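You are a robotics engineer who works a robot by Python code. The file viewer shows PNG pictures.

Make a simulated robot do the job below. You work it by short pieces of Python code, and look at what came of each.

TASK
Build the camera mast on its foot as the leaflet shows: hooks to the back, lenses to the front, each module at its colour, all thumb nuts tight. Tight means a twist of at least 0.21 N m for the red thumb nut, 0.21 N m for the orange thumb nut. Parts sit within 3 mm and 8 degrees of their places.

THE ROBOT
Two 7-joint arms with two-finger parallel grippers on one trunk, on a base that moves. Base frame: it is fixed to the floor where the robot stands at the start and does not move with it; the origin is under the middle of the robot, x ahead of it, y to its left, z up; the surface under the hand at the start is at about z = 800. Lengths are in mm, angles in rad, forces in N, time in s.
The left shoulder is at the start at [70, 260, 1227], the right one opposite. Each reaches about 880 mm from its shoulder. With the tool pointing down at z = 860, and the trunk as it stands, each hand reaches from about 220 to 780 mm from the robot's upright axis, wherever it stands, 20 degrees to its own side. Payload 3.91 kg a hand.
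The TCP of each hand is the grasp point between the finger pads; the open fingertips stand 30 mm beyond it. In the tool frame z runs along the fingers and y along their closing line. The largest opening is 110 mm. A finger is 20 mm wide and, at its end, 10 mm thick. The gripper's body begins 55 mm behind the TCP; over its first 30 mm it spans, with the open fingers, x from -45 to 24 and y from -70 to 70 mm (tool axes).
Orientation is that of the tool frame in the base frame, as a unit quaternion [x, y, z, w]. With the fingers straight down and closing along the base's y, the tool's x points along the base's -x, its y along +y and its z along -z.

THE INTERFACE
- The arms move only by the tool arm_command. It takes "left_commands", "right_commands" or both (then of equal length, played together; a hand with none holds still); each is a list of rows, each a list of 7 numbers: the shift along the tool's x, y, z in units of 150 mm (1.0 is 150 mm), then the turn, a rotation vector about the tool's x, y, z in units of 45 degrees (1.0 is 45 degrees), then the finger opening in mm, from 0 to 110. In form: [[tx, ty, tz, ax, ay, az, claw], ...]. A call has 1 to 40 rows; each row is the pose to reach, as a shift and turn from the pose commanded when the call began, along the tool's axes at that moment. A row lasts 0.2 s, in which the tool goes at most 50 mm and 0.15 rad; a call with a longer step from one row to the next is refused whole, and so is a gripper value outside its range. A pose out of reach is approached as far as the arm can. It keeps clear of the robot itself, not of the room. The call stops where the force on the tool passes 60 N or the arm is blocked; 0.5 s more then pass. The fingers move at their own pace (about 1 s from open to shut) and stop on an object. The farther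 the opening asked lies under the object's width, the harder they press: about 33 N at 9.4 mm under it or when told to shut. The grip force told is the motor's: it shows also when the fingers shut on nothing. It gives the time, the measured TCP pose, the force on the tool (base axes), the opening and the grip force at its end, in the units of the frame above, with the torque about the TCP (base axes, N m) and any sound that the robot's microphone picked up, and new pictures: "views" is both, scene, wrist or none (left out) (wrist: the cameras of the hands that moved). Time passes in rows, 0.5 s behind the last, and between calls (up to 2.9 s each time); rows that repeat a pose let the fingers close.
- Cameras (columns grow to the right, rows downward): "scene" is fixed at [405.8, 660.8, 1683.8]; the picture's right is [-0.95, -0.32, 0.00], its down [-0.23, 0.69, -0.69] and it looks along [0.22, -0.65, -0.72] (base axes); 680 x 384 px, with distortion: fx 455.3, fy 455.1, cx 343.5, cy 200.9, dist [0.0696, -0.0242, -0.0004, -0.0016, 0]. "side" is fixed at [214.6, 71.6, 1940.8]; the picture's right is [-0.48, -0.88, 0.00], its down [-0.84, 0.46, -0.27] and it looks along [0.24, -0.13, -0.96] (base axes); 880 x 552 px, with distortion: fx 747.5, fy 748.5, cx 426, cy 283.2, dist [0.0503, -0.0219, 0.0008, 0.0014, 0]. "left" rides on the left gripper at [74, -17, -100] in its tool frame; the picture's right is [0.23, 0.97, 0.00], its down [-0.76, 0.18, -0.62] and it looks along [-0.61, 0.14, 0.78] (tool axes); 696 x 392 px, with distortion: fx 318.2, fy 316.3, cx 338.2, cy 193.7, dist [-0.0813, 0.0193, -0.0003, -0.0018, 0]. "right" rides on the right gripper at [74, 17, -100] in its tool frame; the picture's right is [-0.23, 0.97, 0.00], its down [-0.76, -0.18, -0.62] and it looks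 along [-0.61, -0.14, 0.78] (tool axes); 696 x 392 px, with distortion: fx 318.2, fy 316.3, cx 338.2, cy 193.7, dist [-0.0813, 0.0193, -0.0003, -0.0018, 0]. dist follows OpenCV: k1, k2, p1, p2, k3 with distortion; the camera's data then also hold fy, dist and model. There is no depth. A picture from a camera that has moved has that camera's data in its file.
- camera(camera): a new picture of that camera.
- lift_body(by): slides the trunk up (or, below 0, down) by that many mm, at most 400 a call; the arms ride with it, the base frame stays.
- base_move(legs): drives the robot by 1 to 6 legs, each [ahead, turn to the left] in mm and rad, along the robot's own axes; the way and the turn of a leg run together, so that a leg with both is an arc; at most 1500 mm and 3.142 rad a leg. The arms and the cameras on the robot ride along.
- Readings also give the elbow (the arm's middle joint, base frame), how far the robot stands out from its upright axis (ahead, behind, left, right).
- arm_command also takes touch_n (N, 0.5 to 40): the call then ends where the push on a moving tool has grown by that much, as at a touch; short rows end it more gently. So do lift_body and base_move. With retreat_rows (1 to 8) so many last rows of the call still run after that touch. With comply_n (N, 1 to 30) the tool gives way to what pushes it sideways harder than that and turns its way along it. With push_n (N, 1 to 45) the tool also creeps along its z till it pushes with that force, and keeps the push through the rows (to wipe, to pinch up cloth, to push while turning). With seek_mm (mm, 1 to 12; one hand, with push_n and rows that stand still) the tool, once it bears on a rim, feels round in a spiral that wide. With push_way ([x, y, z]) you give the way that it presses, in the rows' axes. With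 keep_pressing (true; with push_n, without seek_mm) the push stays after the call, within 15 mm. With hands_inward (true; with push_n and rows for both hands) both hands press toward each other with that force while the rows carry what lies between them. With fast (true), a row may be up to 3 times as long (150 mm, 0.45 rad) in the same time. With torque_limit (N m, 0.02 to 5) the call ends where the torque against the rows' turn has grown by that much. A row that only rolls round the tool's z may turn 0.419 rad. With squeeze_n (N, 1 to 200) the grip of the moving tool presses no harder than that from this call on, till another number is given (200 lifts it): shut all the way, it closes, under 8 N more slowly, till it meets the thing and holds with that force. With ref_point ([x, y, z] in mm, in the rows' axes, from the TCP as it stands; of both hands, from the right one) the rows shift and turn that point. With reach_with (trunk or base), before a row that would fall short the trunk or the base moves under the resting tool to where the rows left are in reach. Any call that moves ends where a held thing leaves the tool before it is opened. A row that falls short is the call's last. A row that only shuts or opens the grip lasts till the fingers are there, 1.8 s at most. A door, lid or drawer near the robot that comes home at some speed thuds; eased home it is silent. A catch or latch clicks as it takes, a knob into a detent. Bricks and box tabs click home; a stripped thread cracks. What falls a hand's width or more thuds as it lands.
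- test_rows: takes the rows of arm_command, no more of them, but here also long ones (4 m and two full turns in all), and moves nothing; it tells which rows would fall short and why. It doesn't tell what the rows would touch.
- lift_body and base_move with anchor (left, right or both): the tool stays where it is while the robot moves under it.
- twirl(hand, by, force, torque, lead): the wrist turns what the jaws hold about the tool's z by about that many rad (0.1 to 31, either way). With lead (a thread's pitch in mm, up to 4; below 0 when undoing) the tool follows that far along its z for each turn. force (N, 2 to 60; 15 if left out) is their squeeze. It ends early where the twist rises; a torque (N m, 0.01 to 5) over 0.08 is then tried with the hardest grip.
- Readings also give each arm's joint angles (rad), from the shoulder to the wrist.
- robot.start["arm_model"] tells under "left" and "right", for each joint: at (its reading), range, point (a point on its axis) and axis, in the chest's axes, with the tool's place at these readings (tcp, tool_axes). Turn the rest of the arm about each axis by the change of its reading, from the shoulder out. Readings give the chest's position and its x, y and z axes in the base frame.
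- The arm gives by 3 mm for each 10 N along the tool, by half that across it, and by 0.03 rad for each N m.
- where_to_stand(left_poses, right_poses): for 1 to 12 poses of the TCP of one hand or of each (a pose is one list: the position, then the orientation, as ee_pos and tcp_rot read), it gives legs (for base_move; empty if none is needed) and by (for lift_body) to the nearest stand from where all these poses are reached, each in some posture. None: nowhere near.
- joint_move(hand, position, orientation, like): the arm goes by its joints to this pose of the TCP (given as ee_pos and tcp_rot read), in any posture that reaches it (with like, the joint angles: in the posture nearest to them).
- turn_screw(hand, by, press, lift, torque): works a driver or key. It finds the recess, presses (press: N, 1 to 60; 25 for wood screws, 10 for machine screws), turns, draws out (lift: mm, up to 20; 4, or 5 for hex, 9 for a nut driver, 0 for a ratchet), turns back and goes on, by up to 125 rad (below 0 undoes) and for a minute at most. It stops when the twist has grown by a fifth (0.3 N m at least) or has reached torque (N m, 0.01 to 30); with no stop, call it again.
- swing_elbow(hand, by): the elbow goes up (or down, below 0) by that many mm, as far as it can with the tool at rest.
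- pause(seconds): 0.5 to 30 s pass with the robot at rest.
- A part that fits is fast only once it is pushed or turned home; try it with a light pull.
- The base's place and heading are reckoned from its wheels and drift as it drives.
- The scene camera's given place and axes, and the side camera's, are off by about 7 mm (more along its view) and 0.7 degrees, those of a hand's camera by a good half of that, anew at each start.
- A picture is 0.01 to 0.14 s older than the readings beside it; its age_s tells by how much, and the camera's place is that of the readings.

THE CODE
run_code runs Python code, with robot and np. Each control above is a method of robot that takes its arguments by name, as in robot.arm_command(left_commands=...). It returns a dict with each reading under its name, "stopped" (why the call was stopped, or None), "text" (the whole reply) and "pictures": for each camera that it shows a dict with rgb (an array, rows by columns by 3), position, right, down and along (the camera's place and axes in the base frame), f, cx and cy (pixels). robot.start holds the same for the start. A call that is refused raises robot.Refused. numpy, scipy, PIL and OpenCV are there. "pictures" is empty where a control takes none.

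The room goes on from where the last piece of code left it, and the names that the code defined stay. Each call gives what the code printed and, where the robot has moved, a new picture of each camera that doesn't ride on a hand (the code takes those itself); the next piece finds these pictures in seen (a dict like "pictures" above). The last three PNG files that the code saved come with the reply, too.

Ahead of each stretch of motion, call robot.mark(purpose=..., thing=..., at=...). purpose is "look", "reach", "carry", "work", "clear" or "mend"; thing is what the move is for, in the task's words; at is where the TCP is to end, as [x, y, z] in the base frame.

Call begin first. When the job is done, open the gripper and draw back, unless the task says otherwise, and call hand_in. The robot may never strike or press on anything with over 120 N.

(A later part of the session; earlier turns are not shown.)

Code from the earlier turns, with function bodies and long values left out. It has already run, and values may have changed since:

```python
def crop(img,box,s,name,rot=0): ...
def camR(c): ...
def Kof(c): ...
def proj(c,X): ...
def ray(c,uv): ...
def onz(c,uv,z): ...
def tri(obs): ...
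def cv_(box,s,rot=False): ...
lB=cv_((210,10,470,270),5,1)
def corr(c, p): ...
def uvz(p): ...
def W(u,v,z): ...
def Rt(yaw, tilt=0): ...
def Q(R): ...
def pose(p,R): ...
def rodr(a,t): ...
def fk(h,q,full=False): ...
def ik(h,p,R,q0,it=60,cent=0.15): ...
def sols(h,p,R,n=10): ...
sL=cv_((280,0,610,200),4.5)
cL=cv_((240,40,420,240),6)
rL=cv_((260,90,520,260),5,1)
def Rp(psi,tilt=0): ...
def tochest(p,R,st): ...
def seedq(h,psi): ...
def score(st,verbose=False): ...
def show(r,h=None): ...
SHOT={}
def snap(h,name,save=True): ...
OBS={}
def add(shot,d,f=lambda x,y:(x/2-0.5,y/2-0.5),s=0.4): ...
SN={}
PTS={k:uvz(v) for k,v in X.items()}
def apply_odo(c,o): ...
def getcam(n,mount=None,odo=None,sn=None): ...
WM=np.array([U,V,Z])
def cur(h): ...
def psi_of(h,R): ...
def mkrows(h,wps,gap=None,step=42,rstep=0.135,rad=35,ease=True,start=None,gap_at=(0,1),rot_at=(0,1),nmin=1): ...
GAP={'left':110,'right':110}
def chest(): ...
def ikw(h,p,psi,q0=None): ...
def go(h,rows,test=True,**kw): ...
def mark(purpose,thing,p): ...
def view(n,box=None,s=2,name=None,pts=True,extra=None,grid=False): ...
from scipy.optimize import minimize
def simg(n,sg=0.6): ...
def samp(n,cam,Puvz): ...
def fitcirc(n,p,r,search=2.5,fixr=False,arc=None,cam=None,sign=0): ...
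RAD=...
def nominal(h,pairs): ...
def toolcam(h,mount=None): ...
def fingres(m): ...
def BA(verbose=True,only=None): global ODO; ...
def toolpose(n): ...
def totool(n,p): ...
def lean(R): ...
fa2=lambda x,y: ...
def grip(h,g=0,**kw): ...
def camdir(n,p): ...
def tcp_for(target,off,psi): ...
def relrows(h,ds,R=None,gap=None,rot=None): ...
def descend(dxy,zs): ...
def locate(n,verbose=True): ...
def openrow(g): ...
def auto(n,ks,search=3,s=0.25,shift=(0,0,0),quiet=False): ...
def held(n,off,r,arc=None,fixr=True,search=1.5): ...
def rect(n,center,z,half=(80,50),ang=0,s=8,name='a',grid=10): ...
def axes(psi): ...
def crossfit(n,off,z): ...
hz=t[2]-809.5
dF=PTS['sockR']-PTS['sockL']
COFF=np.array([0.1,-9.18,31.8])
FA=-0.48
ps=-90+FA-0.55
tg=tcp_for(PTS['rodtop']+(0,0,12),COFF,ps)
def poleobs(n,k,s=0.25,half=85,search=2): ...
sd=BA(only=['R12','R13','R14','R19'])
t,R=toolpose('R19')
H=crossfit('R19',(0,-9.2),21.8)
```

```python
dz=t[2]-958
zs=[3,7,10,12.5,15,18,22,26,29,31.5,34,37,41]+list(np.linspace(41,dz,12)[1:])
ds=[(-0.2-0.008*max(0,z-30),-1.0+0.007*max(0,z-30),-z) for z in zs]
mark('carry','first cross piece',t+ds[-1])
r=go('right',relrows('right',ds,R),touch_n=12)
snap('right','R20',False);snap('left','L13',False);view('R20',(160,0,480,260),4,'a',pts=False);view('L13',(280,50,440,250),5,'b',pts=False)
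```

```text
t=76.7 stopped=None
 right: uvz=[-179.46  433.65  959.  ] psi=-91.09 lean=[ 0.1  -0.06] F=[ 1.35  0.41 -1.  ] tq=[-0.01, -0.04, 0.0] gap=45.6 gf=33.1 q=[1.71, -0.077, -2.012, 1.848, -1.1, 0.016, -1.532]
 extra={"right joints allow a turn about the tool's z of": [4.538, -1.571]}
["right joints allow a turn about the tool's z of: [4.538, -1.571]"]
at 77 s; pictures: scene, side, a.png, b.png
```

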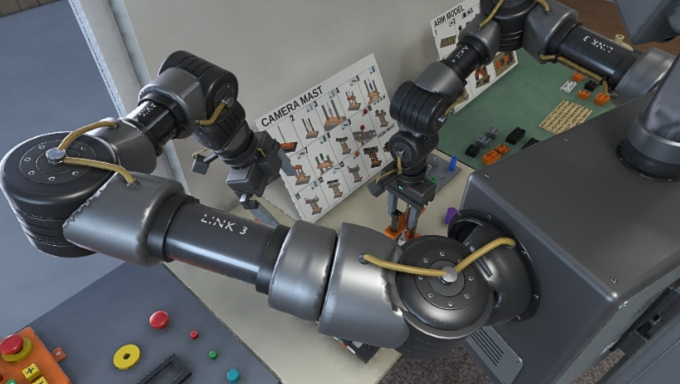

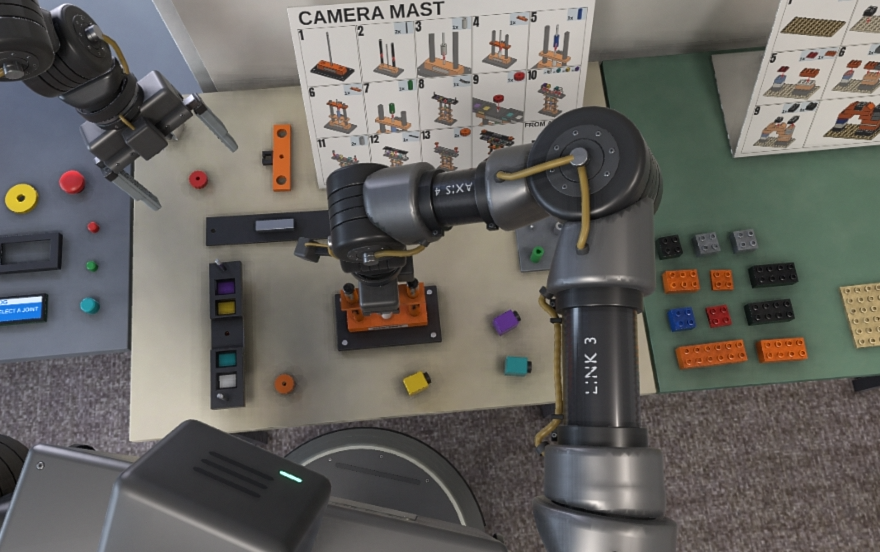

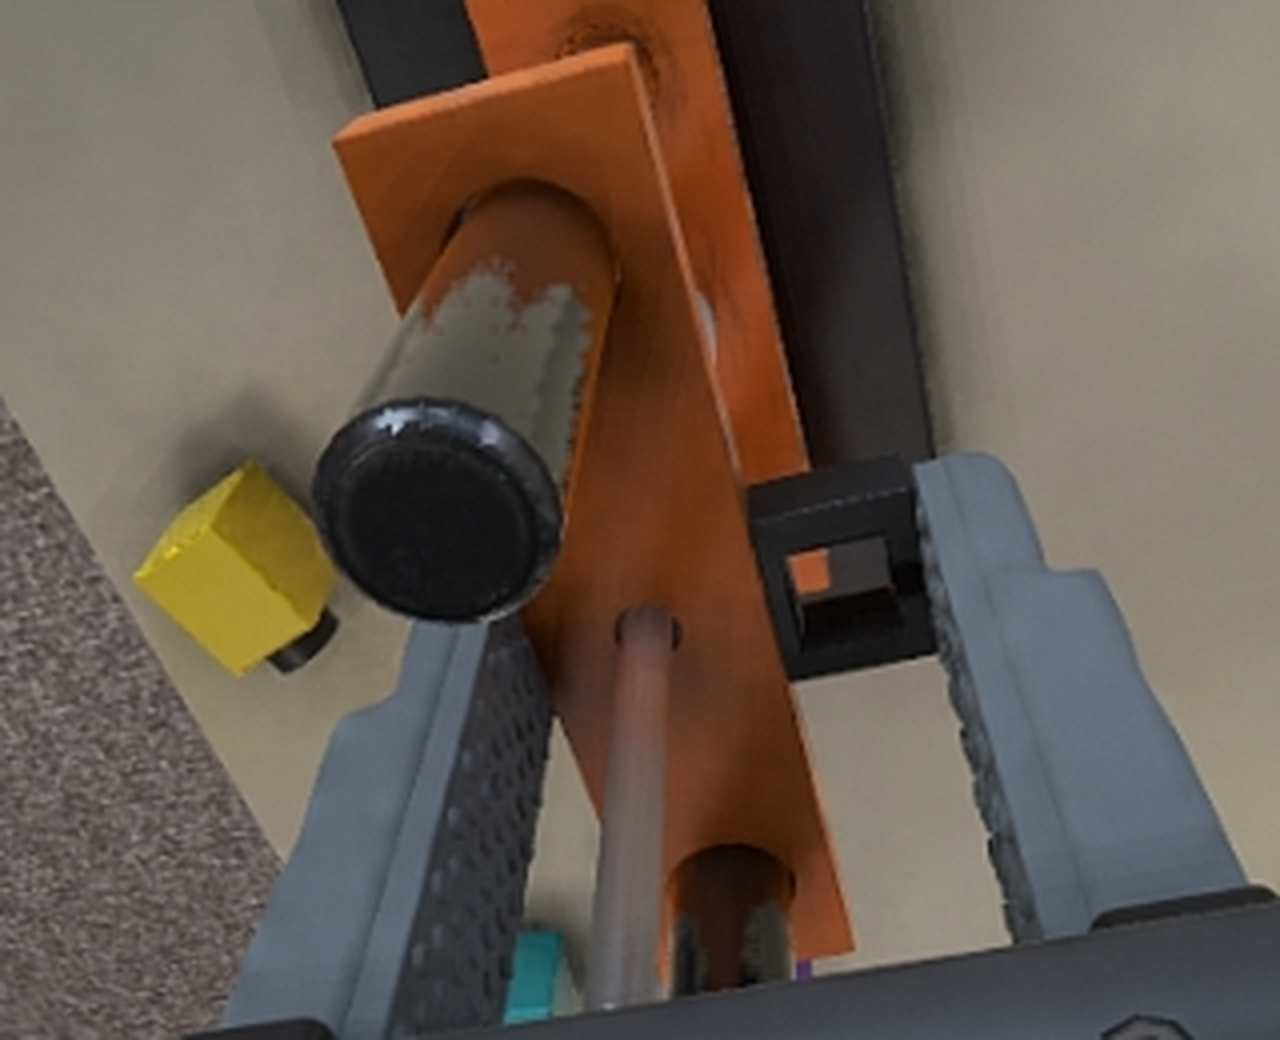

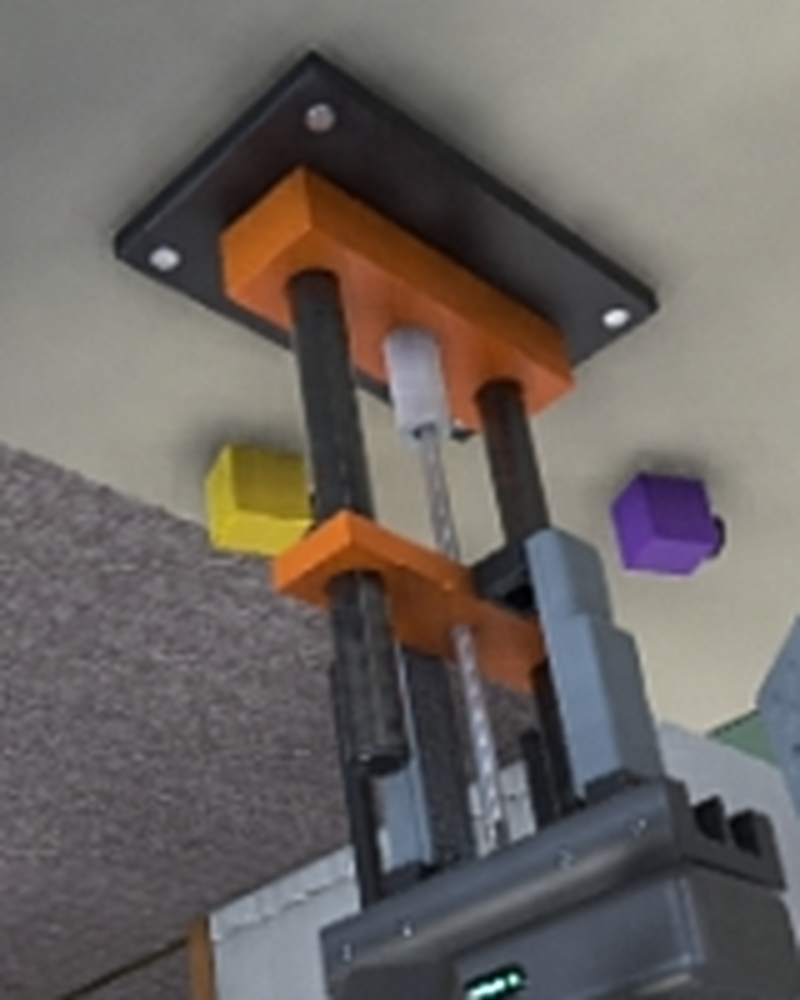

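```python
auto('R20',['scrBR'],search=2.5);poleobs('R20','ptL',half=110,s=0.5);t,R=locate('R20')
mark('clear','first cross piece',(t[0],t[1],1050))
r=grip('right',58)
b=PTS['blue'];ps=-110;ex,ey=axes(ps);g=np.r_[b[:2],870.5]+(-0.2,0.6,0)
mark('reach','blue spacer',g)
r=go('right',mkrows('right',[(t[0],t[1],1064),(-60,450,1058),(g[0]-8,g[1]-2,950),(g[0],g[1],915),(*g,ps)],gap=(58,30),gap_at=(.3,.7),rot_at=(.25,.8),start=(t,R),step=38,rad=32))
snap('right','R21',False);snap('left','L14',False);view('R21');view('L14',(280,50,440,250),5,'b',pts=False)
```

```text
R20 scrBR d [-0.44  0.85] r 4.39 q 3.9 [772.   275.17] REJECTED
R20 ptL [-1.21  0.22  0.  ] 6.6
R20 res [[0.0, 0.1]] tool [-178.66  433.39  959.14] [0.15 0.07] -91.04
t=77.6 stopped=None
 right: uvz=[-179.69  433.66  958.9 ] psi=-91.09 lean=[ 0.1  -0.06] F=[ 0.77 -1.19  0.7 ] tq=[-0.01, 0.0, 0.0] gap=58.5 gf=0.1 q=[1.71, -0.077, -2.012, 1.847, -1.1, 0.016, -1.532]
 extra={'left_mean force': [0.22, 0.25, 0.2], 'right_mean force': [0.18, -0.03, -0.03], "right joints allow a turn about the tool's z of": [4.538, -1.571]}
["right joints allow a turn about the tool's z of: [4.538, -1.571]"]
t=81.5 stopped=None
 right: uvz=[159.11 494.68 869.3 ] psi=-110.18 lean=[ 0.01 -0.16] F=[-0.07  0.63  0.7 ] tq=[0.01, 0.02, 0.01] gap=30.5 gf=0.0 q=[1.538, 0.501, -2.173, 1.361, -0.96, 0.096, -2.197]
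 extra={"right joints allow a turn about the tool's z of": [5.411, -0.873]}
["right joints allow a turn about the tool's z of: [5.411, -0.873]"]
at 82 s; pictures: scene, side, R21.png, b.png
```

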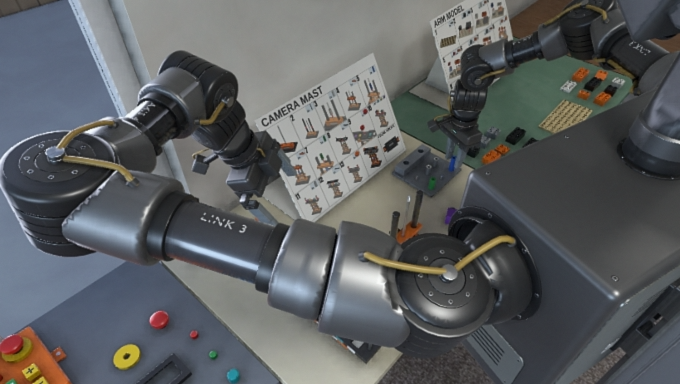

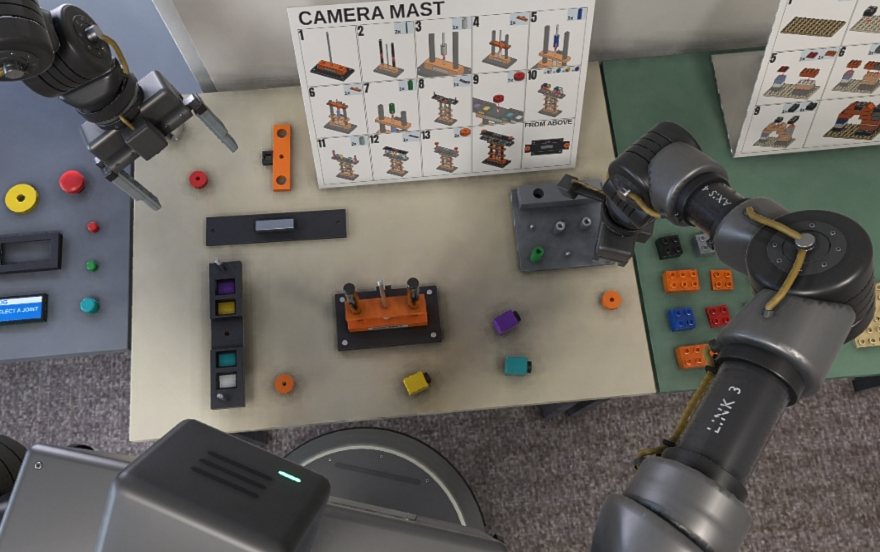

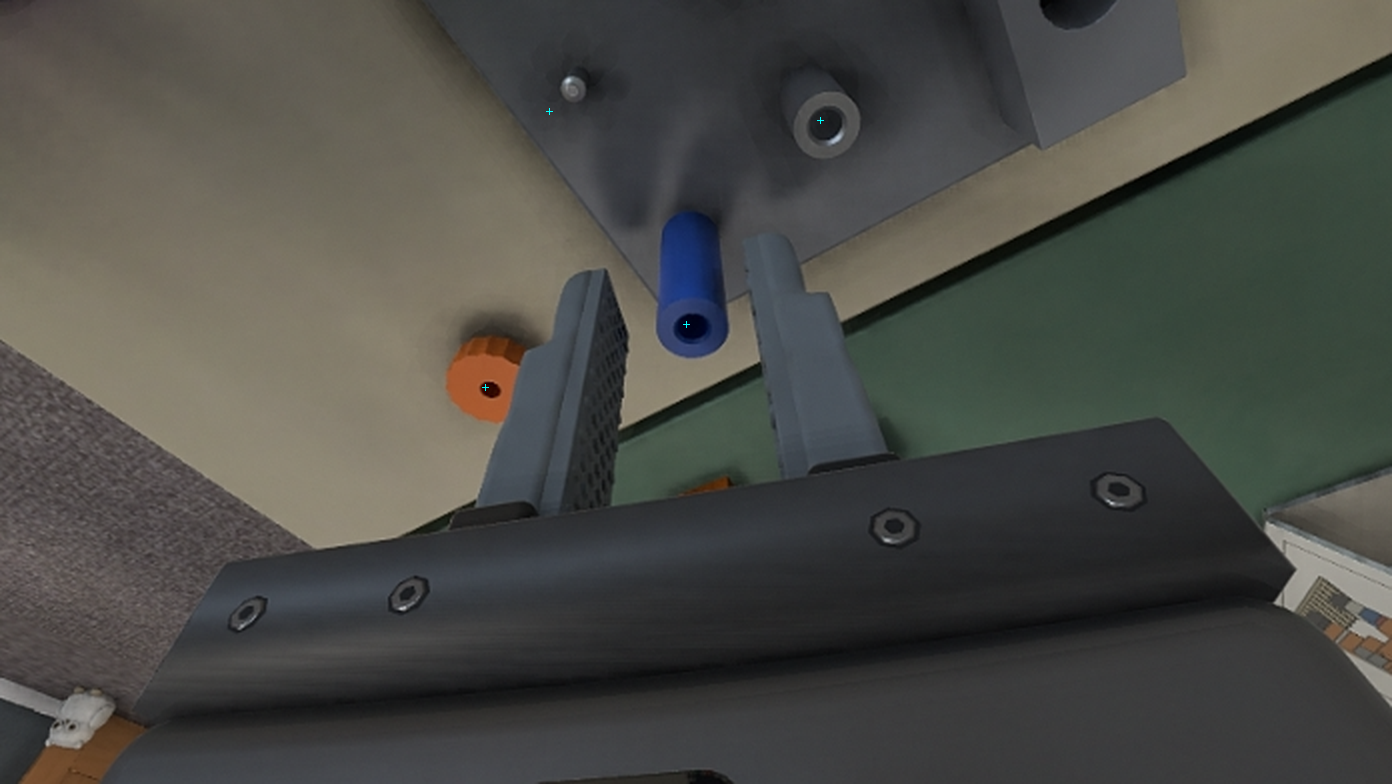

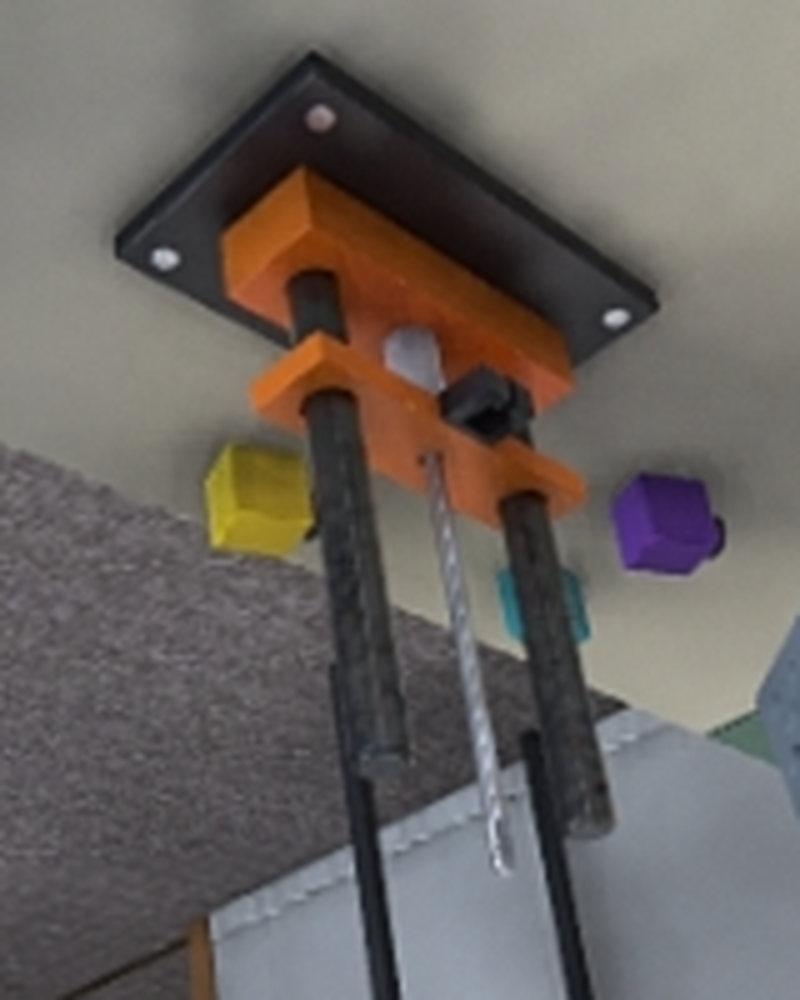

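```python
RAD['blue']=3.5
auto('R21',['blue','grey2','or2'],search=2.5);sd=BA(only=['R21']);t,R=toolpose('R21');print(t,lean(R),PTS['blue'],totool('R21',PTS['blue']))
auto('L14',['scrBL','scrFL','scrBR','or1','barM'],search=2,quiet=True);locate('L14')
def FP(x,y,z):  # foot frame -> table frame
    a=np.radians(FA);c0=(PTS['sockL']+PTS['sockR'])/2
    return np.array([c0[0]+x*np.cos(a)-y*np.sin(a),c0[1]+x*np.sin(a)+y*np.cos(a),z])
def zfit(n,xy,uv):
    cam=getcam(n);s=minimize(lambda z:np.sum((proj(cam,np.r_[xy[:2],z]@WM)[0]-uv)**2),[880.]);return s.x[0].round(1),np.sqrt(s.fun).round(2)
f=cv_((280,50,440,250),5)
print([zfit('L14',FP(x,y,0),f(*uv)) for x,y,uv in[(-58,-14,(254,414)),(58,14,(586,500)),(-58,14,(326,364)),(0,0,(431,459))]])
```

```text
R21 blue d [1.12 0.61] r 3.51 q 5.9 [691.68 326.79] 
R21 grey2 d [1.26 0.61] r 3.56 q 7.1 [825.82 123.64] 
R21 or2 d [1.43 0.59] r 3.26 q 8.9 [490.38 389.94] 
left [ 2.09 -4.18 -4.37] [-0.54  0.25  0.22] sd [0.35 0.75 1.29] [0.11 0.1  0.09]
right [-1.19  0.99 -1.24] [-0.24  0.05 -0.08] sd [0.21 0.49 1.18] [0.08 0.07 0.08]
R21 rms 0.04 (array([-0.8 , -0.39, -0.24]), array([ 0.06, -0.07, -0.01])) []
[159.7  495.41 868.95] [-0.21 -0.32] [161.33 496.31 853.39] [-1.24  1.51 15.55]
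L14 res [[-0.1, -0.0], [0.0, 0.1], [0.0, 0.0], [-0.1, -0.1], [0.1, 0.1]] tool [-407.4   574.53 1095.18] [ 19.37 -13.61] 205.69
[(np.float64(878.2), np.float64(0.23)), (np.float64(876.6), np.float64(0.54)), (np.float64(879.6), np.float64(0.13)), (np.float64(877.3), np.float64(0.29))]
at 82 s; pictures: none, as the robot has not moved
```

```python
r=go('right',[[-0.8/150,1.4/150,0,0,0,0,24.],[-0.8/150,1.4/150,0,0,0,0,0.]],test=False)
t=t+uvz(R@np.array([-0.8,1.4,0]))
SOFF=np.array([-0.45,0,62.5]);ps=-110
tg=tcp_for(PTS['rodtop']+(0,0,22),SOFF,ps)+(0.8,0,0)
mark('carry','blue spacer',tg)
r=go('right',mkrows('right',[(t[0],t[1],895),(t[0]-3,t[1],940),(-60,448,1095),(*tg,ps)],start=(t,R),step=36,rad=40))
snap('right','R22',False);snap('left','L15',False);view('R22');view('R22',(290,70,390,190),9,'a',pts=False)
```

```text
t=82.2 stopped=None
 right: uvz=[160.61 495.26 868.7 ] psi=-110.18 lean=[ 0.01 -0.16] F=[ 1.44  0.23 -0.6 ] tq=[-0.02, 0.03, -0.02] gap=14.6 gf=33.2 q=[1.538, 0.499, -2.175, 1.354, -0.96, 0.101, -2.203]
 extra={"right joints allow a turn about the tool's z of": [5.411, -0.873]}
["right joints allow a turn about the tool's z of: [5.411, -0.873]"]
t=85.8 stopped=None
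 right: uvz=[-178.85  422.58 1093.7 ] psi=-110.18 lean=[ 0.01 -0.16] F=[ 0.63  0.07 -0.1 ] tq=[-0.01, 0.01, 0.0] gap=14.6 gf=33.0 q=[1.967, -0.003, -1.798, 1.983, -1.201, 0.278, -1.103]
 extra={"right joints allow a turn about the tool's z of": [4.014, -1.92]}
["right joints allow a turn about the tool's z of: [4.014, -1.92]"]
at 86 s; pictures: scene, side, R22.png, a.png
```

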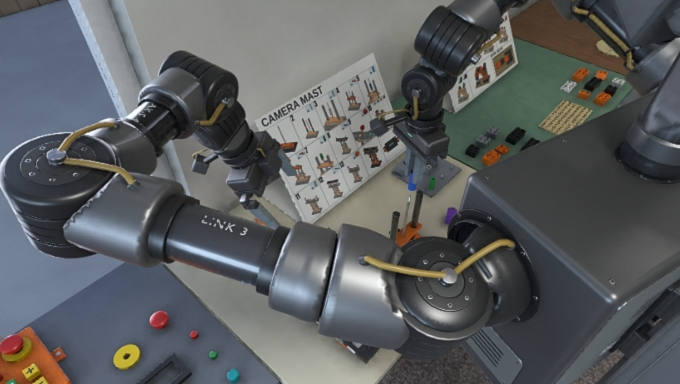

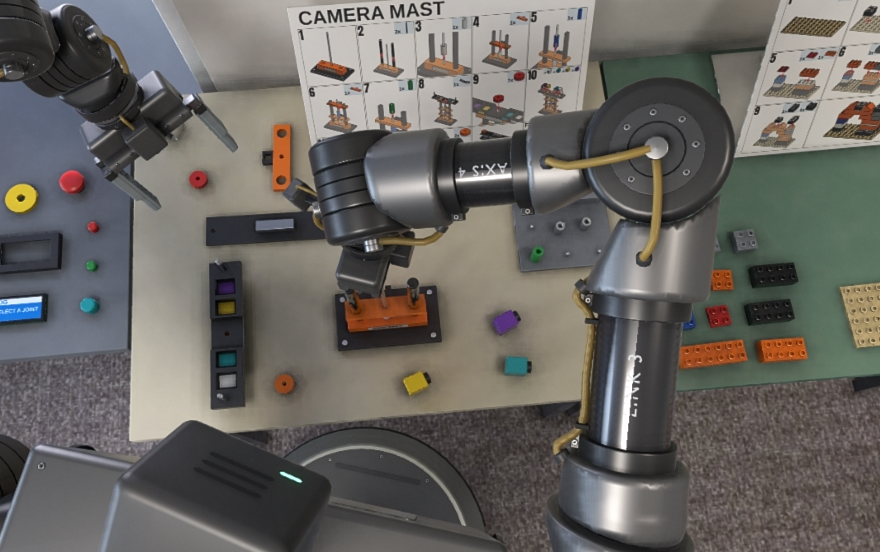

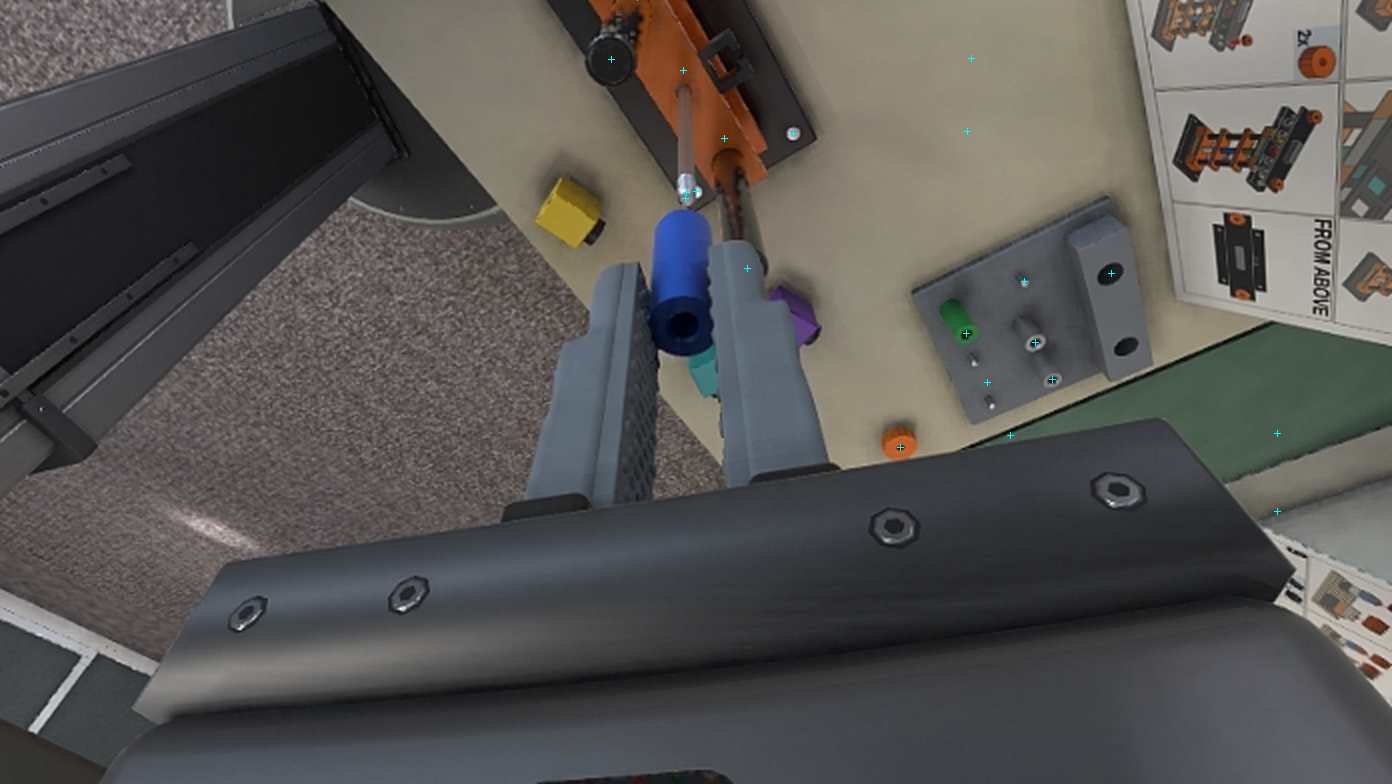

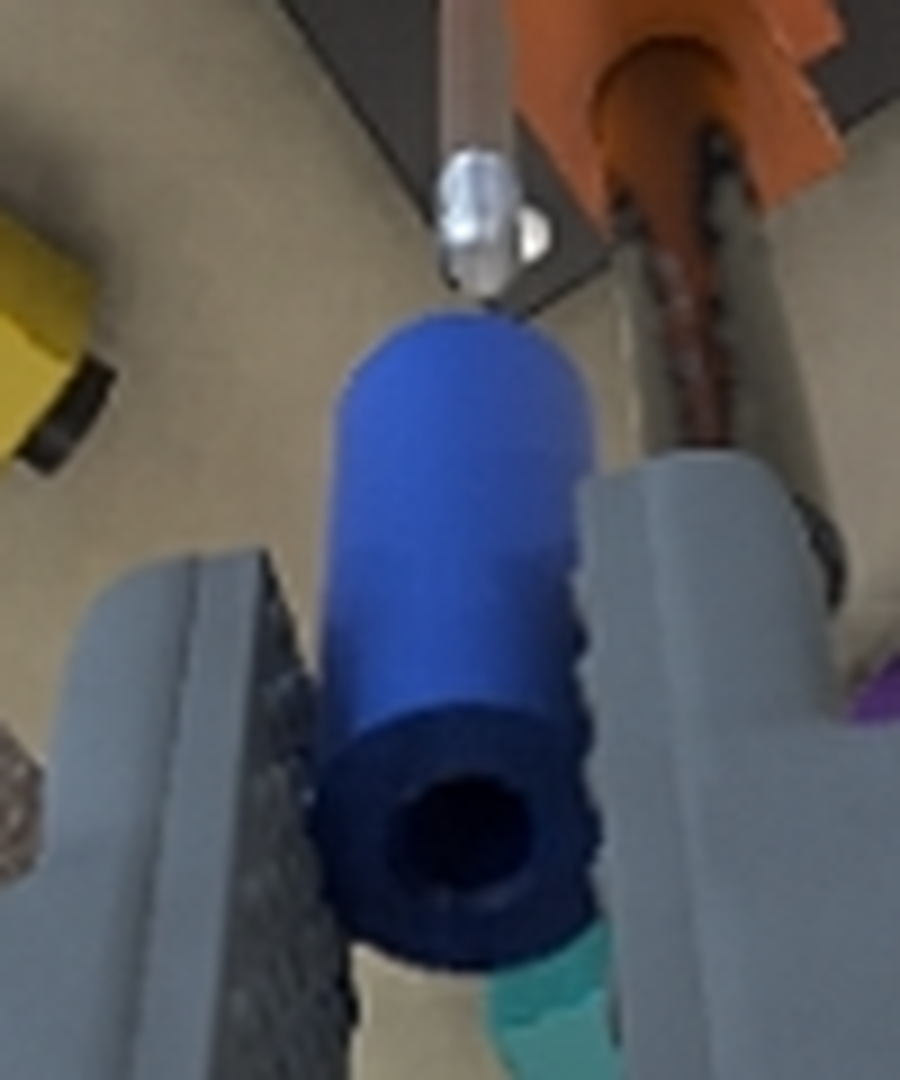

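```python
auto('R22',['scrBR','rack1','green','grey1','grey2','or2'],search=2.5,quiet=True);poleobs('R22','ptL',half=110)
OBS[('R22','rodtop')]=(np.array(cv_((290,70,390,190),9)(484,268)),0.25)
t,R=locate('R22');print(totool('R22',PTS['rodtop']))
top=held('R22',(-.5,0,15.5),3.5,fixr=False)
top=held('R22',(-.5,0,15.5),7.9,fixr=False)
top=held('R12',(-1.1,0,17.9),7.9,fixr=False)
bot=held('R22',(-.5,0,62.5),7.9,arc=80)
bot_=held('R22',(-.5,0,62.5),7.9,arc=100,fixr=False)
bot2=held('R21',(-1.2,1.5,62.5),7.9,arc=80)
print('to go',PTS['rodtop']-bot)
```

```text
R22 ptL [-0.17 -0.21  0.  ] 6.2
R22 res [[-0.1, -0.1], [0.1, -0.0], [0.0, 0.0], [0.3, -0.0], [-0.0, -0.0], [-0.2, 0.1], [0.5, 0.3], [-0.8, -0.3]] tool [-179.14  422.22 1092.59] [-0.   -0.11] -110.11
[ 0.64  1.43 84.08]
held (-0.5, 0, 15.5) -> [-0.44 -0.05 15.5 ] r 3.28 q 4.3 [-178.74  421.99 1077.09]
held (-0.5, 0, 15.5) -> [-0.98 -0.25 15.5 ] r 7.88 q 5.4 [-178.3   421.61 1077.09]
held (-1.1, 0, 17.9) -> [-1.76 -0.17 17.9 ] r 7.91 q 5.5 [-178.95  422.26 1065.14]
held (-0.5, 0, 62.5) -> [-1.35  0.07 62.5 ] r 7.90 q 6.3 [-177.85  421.69 1030.09]
held (-0.5, 0, 62.5) -> [-1.38  0.   62.5 ] r 7.94 q 6.2 [-177.84  421.62 1030.09]
held (-1.2, 1.5, 62.5) -> [-2.22  1.71 62.5 ] r 7.90 q 4.4 [162.14 495.91 806.44]
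to go [ -1.4    1.92 -21.58]
at 86 s; pictures: none, as the robot has not moved
```

```python
rod=uvz(onz(getcam('R22'),OBS[('R22','rodtop')][0],PTS['rodtop'][2]));d=rod-bot;print(d)
def downrod(d,dz,z0):
    zs=[3,8,13,z0-3,z0-0.5,z0+1.5,z0+4,z0+8];zs+=list(np.linspace(zs[-1],dz,int(np.ceil((dz-zs[-1])/5))+1)[1:])
    return [(d[0]-0.007*max(0,z-z0),d[1]+0.005*max(0,z-z0),-z) for z in zs]
ds=downrod(d,t[2]-958,21.6)
mark('carry','blue spacer',t+ds[-1])
r=go('right',relrows('right',ds,R),touch_n=12)
snap('right','R23',False);snap('left','L16',False);view('R23',(160,0,480,260),4,'a',pts=False);view('L16',(280,50,440,250),5,'b',pts=False)
```

```text
[ -1.     2.22 -21.58]
t=92.0 stopped=None
 right: uvz=[-178.7   424.41  957.3 ] psi=-110.07 lean=[ 0.08 -0.08] F=[ 0.64 -5.66  2.5 ] tq=[0.05, 0.12, -0.02] gap=14.5 gf=33.3 q=[1.7, -0.072, -2.0, 1.873, -1.115, -0.003, -1.18]
 extra={"right joints allow a turn about the tool's z of": [4.189, -1.92]}
["right joints allow a turn about the tool's z of: [4.189, -1.92]"]
at 92 s; pictures: scene, side, a.png, b.png
```

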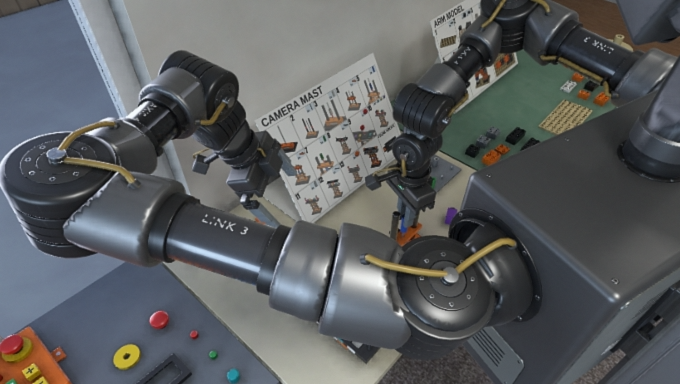

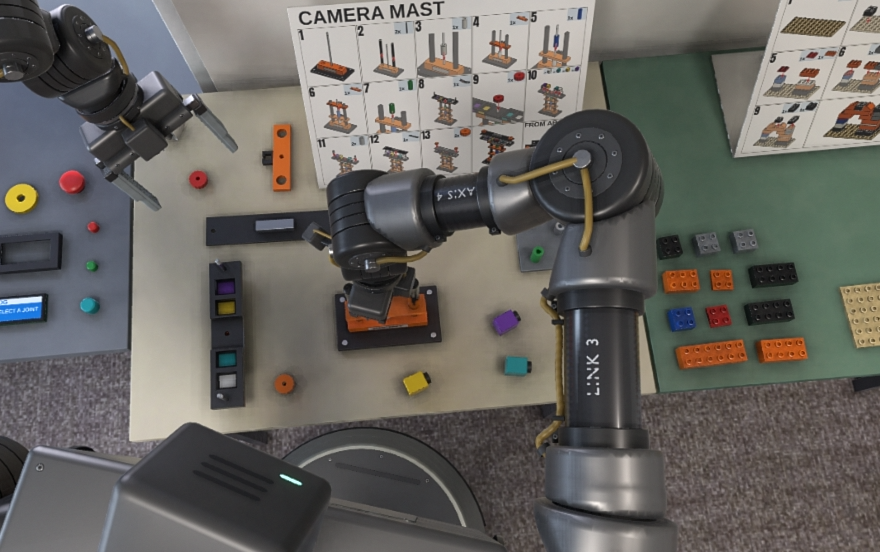

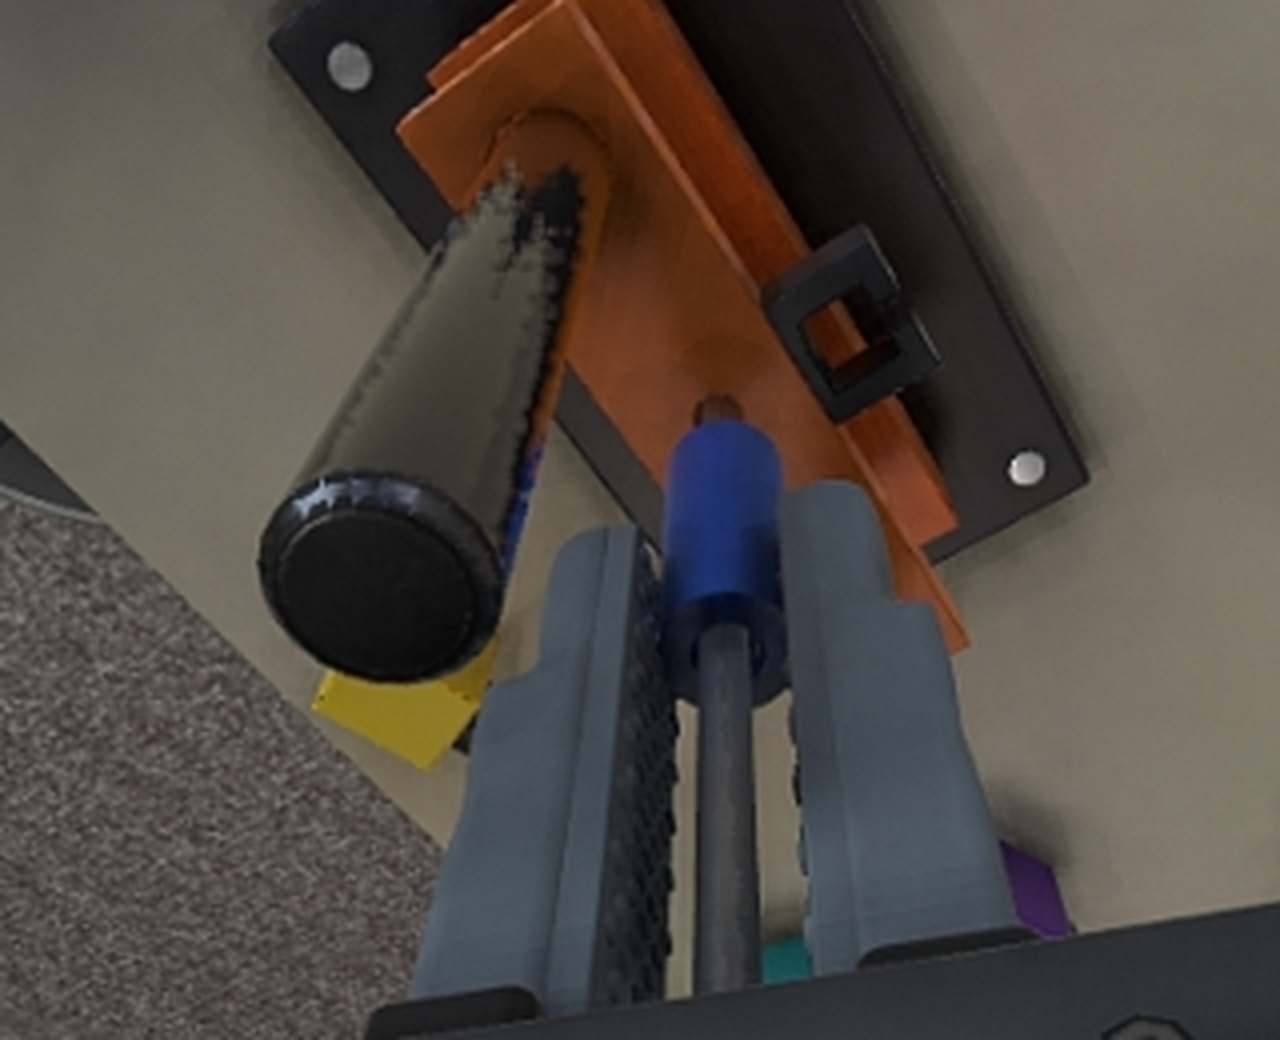

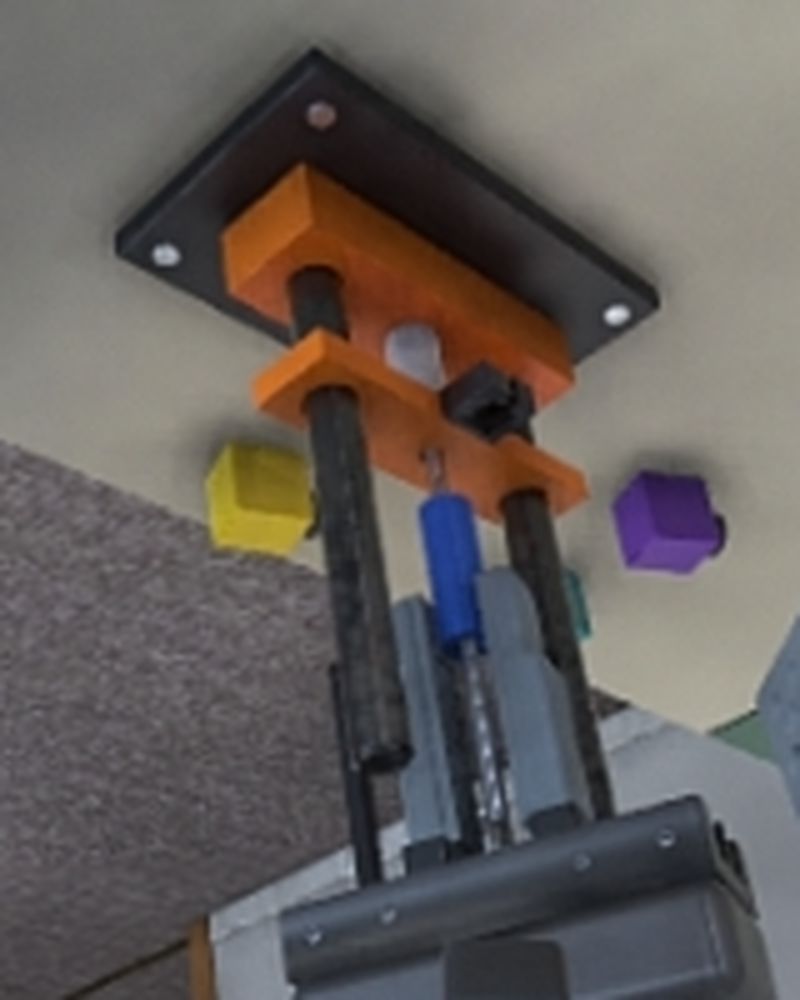

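```python
def toolray(h,uv,z=None,x=None):
    tc=toolcam(h);d=ray(tc,uv)[0];o=tc['position']
    return o+d*((z-o[2])/d[2] if z is not None else (x-o[0])/d[0])
for uv in[(205,465),(1098,589),(82,622),(1172,738),(45,567),(100,480),(1120,620)]:
    print(uv,toolray('left',(uv[0]/2-.5,uv[1]/2-.5),z=-55),toolray('left',(uv[0]/2-.5,uv[1]/2-.5),x=24))
for nm,o in dict(BL={'SD':sL(175,848),'SC':cL(402,1128),'L0':lB(1019,347),'L1':(704/2-.5,303/2-.5),'R1':(1143/2-.5,88/2-.5)},TL={'SD':sL(32,37),'SC':cL(86,483),'R1':(1345/2-.5,348/2-.5)},TR={'SC':cL(799,75),'R0':rL(1265,32)}).items():
    x,res=tri([(getcam(c),uv) for c,uv in o.items()]);print(nm,uvz(x),res)
print([(k,PTS[k]) for k in('c1a','c1m','c1b')])
SHOT['S2']=dict(seen['side']);SHOT['S2']['hand']='side';view('S2',(60,40,360,240),4.5,'a')
view('L16',(0,0,696,392),2,'b',pts=False)
```

```text
(205, 465) [ 22.22 -54.59 -55.  ] [ 24.   -53.42 -56.41]
(1098, 589) [ 22.56  55.61 -55.  ] [ 24.    53.82 -56.15]
(82, 622) [-18.13 -81.64 -55.  ] [ 24.   -53.69 -74.74]
(1172, 738) [-20.5  106.81 -55.  ] [ 24.    52.46 -75.35]
(45, 567) [ -4.11 -81.33 -55.  ] [ 24.   -59.69 -70.36]
(100, 480) [ 16.57 -67.46 -55.  ] [ 24.   -61.51 -60.37]
(1120, 620) [ 16.14  64.48 -55.  ] [ 24.    54.58 -60.65]
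BL [-271.49  650.94  804.43] [array([ 0.6, -0.3]), array([-0.4, -0.1]), array([0.4, 0.5]), array([-0.5, -0.7]), array([ 0. , -0.2])]
TL [-269.87  801.9  1063.8 ] [array([ 0.1, -1. ]), array([-0.1, -0.4]), array([-0.2, -1.2])]
TR [ 150.42  795.75 1063.44] [array([0. , 0.1]), array([-0. ,  0.1])]
[('c1a', array([-327.45,  752.92,  809.36])), ('c1m', array([-329.63,  710.65,  809.34])), ('c1b', array([-331.78,  669.45,  809.32]))]
at 92 s; pictures: a.png, b.png
```

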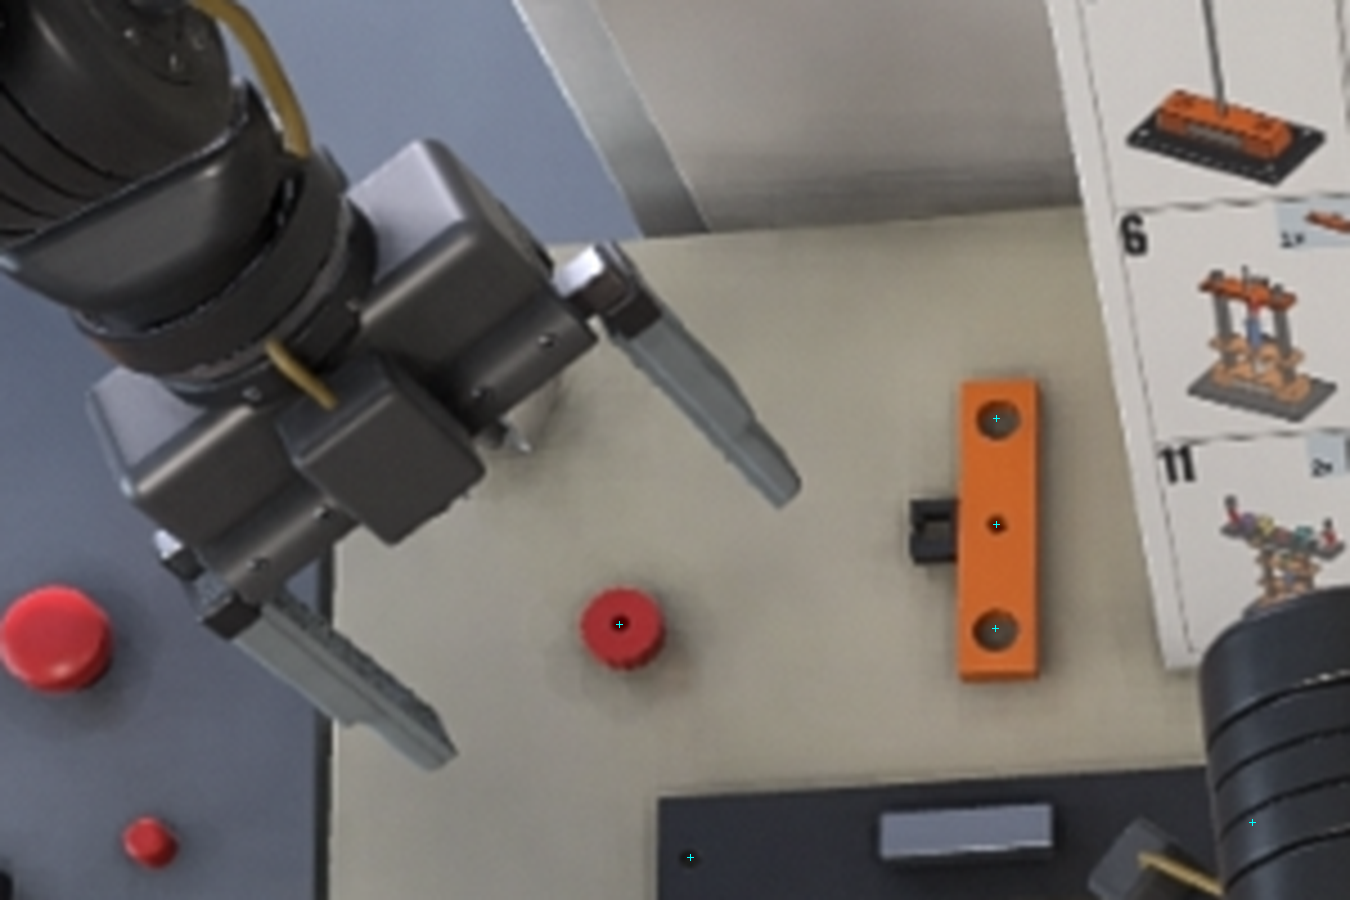

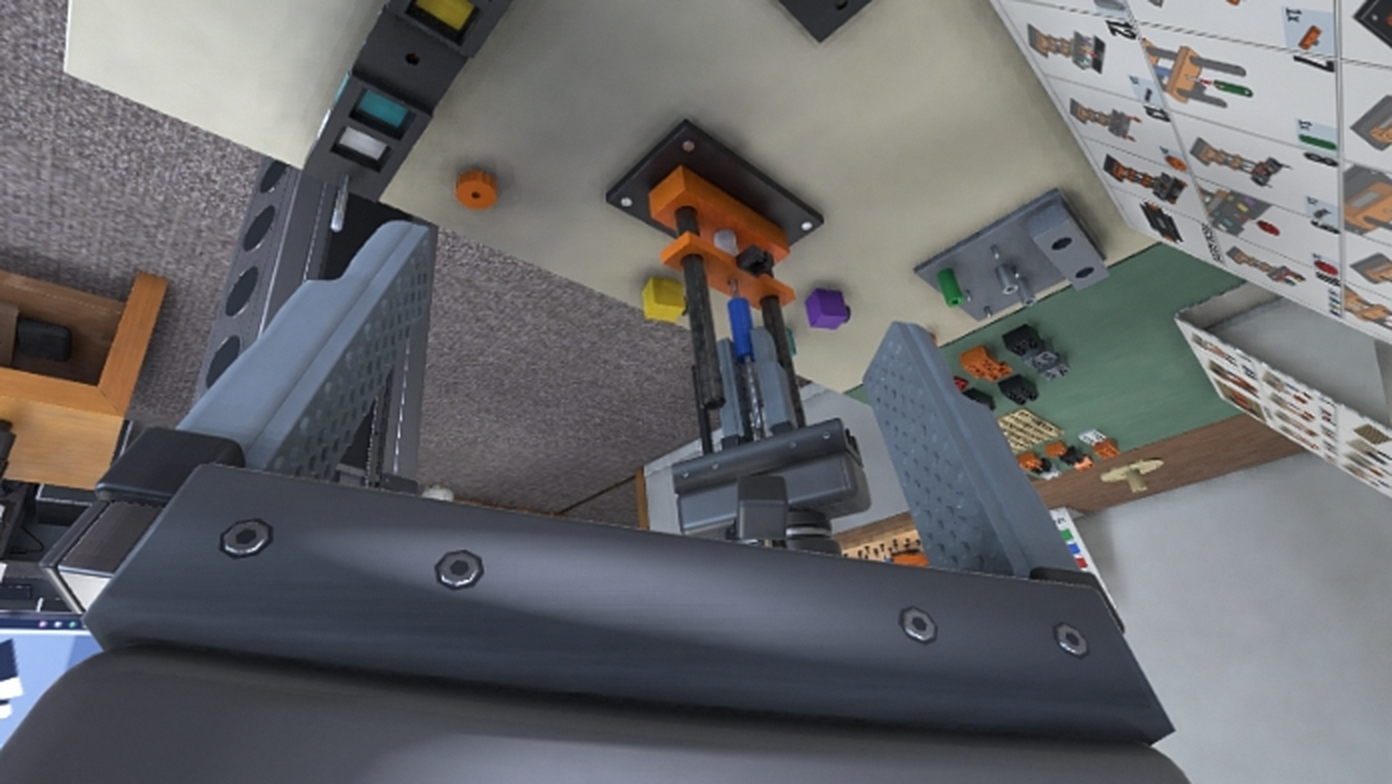

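```python
def go2(fl,fr,**kw):
    a=fl(1);b=fr(1);n=max(len(a),len(b));a=fl(n);b=fr(n)
    while len(a)<len(b):a.append(a[-1])
    while len(b)<len(a):b.append(b[-1])
    tr=robot.test_rows(left_commands=a,right_commands=b)['text']
    if 'every row is in reach' not in tr: print('NOT RUN:',tr);return None
    r=robot.arm_command(left_commands=a,right_commands=b,**kw);GAP['left']=a[-1][6];GAP['right']=b[-1][6];return show(r)
auto('R23',['scrBR','scrFL'],search=2.5,quiet=True);t,R=locate('R23')
auto('L16',['scrBL','scrFL','scrBR','or1','barM'],search=2,quiet=True);tl,Rl=locate('L16')
mark('clear','blue spacer',(t[0],t[1],1050))
r=grip('right',26)
d=PTS['c1a']-PTS['c1b'];A1=np.degrees(np.arctan2(d[1],d[0]));psl=90+A1;ex,ey=axes(psl);gl=PTS['c1m']-9*ey;gl[2]=880;print(A1,psl,gl)
g=np.r_[PTS['green'][:2],858.5]+(0.8,0.5,0);ps=-115
mark('reach','second cross piece and green spacer',gl)
r=go2(lambda n:mkrows('left',[(gl[0]-22,gl[1]-15,1000),(gl[0]-2,gl[1],930),(*gl,psl)],gap=(110,64),gap_at=(0,.5),rot_at=(0,.65),start=(tl,Rl),step=36,rad=40,nmin=n),
      lambda n:mkrows('right',[(t[0],t[1],1064),(-70,450,1055),(g[0]-6,g[1]-2,935),(g[0],g[1],900),(*g,ps)],gap=(26,30),gap_at=(.3,.5),rot_at=(.25,.8),start=(t,R),step=38,rad=32,nmin=n))
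snap('right','R24',False);snap('left','L17',False);view('R24');view('L17')
```

```text
R23 res [[-0.0, -0.0], [-0.0, 0.0]] tool [-180.04  424.93  958.18] [ 0.09 -0.  ] -110.12
L16 res [[0.0, -0.1], [-0.1, -0.0], [0.0, 0.0], [0.0, 0.0], [0.1, -0.0]] tool [-406.93  573.6  1095.76] [ 19.35 -13.58] 205.72
t=93.2 stopped=None
 right: uvz=[-181.46  425.12  958.2 ] psi=-110.07 lean=[ 0.17 -0.16] F=[ 0.82  0.6  -0.3 ] tq=[-0.03, 0.04, -0.02] gap=25.3 gf=0.0 q=[1.698, -0.073, -2.002, 1.871, -1.117, -0.003, -1.182]
 extra={'left_mean force': [0.51, 0.16, -0.25], 'right_mean force': [-1.12, 0.03, 0.22], "right joints allow a turn about the tool's z of": [4.189, -1.92]}
["right joints allow a turn about the tool's z of: [4.189, -1.92]"]
87.03111870332296 177.03111870332296 [-338.62  711.12  880.  ]
t=96.7 stopped=None
 left: uvz=[-338.25  712.3   879.4 ] psi=177.13 lean=[-0.07 -0.25] F=[-0.36  0.06  0.  ] tq=[0.0, 0.02, 0.01] gap=63.9 gf=0.1 q=[1.524, 0.267, -2.157, 1.044, -1.021, 0.246, -0.457]
 right: uvz=[ 62.47 497.44 857.5 ] psi=-115.11 lean=[-0.08 -0.08] F=[-0.35  0.28 -0.2 ] tq=[-0.04, -0.02, -0.04] gap=29.5 gf=0.1 q=[1.546, 0.342, -2.201, 1.477, -0.934, 0.035, -1.857]
 extra={"left joints allow a turn about the tool's z of": [2.793, -3.84], "right joints allow a turn about the tool's z of": [5.061, -1.222]}
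at 97 s; pictures: scene, side, R24.png, L17.png
```

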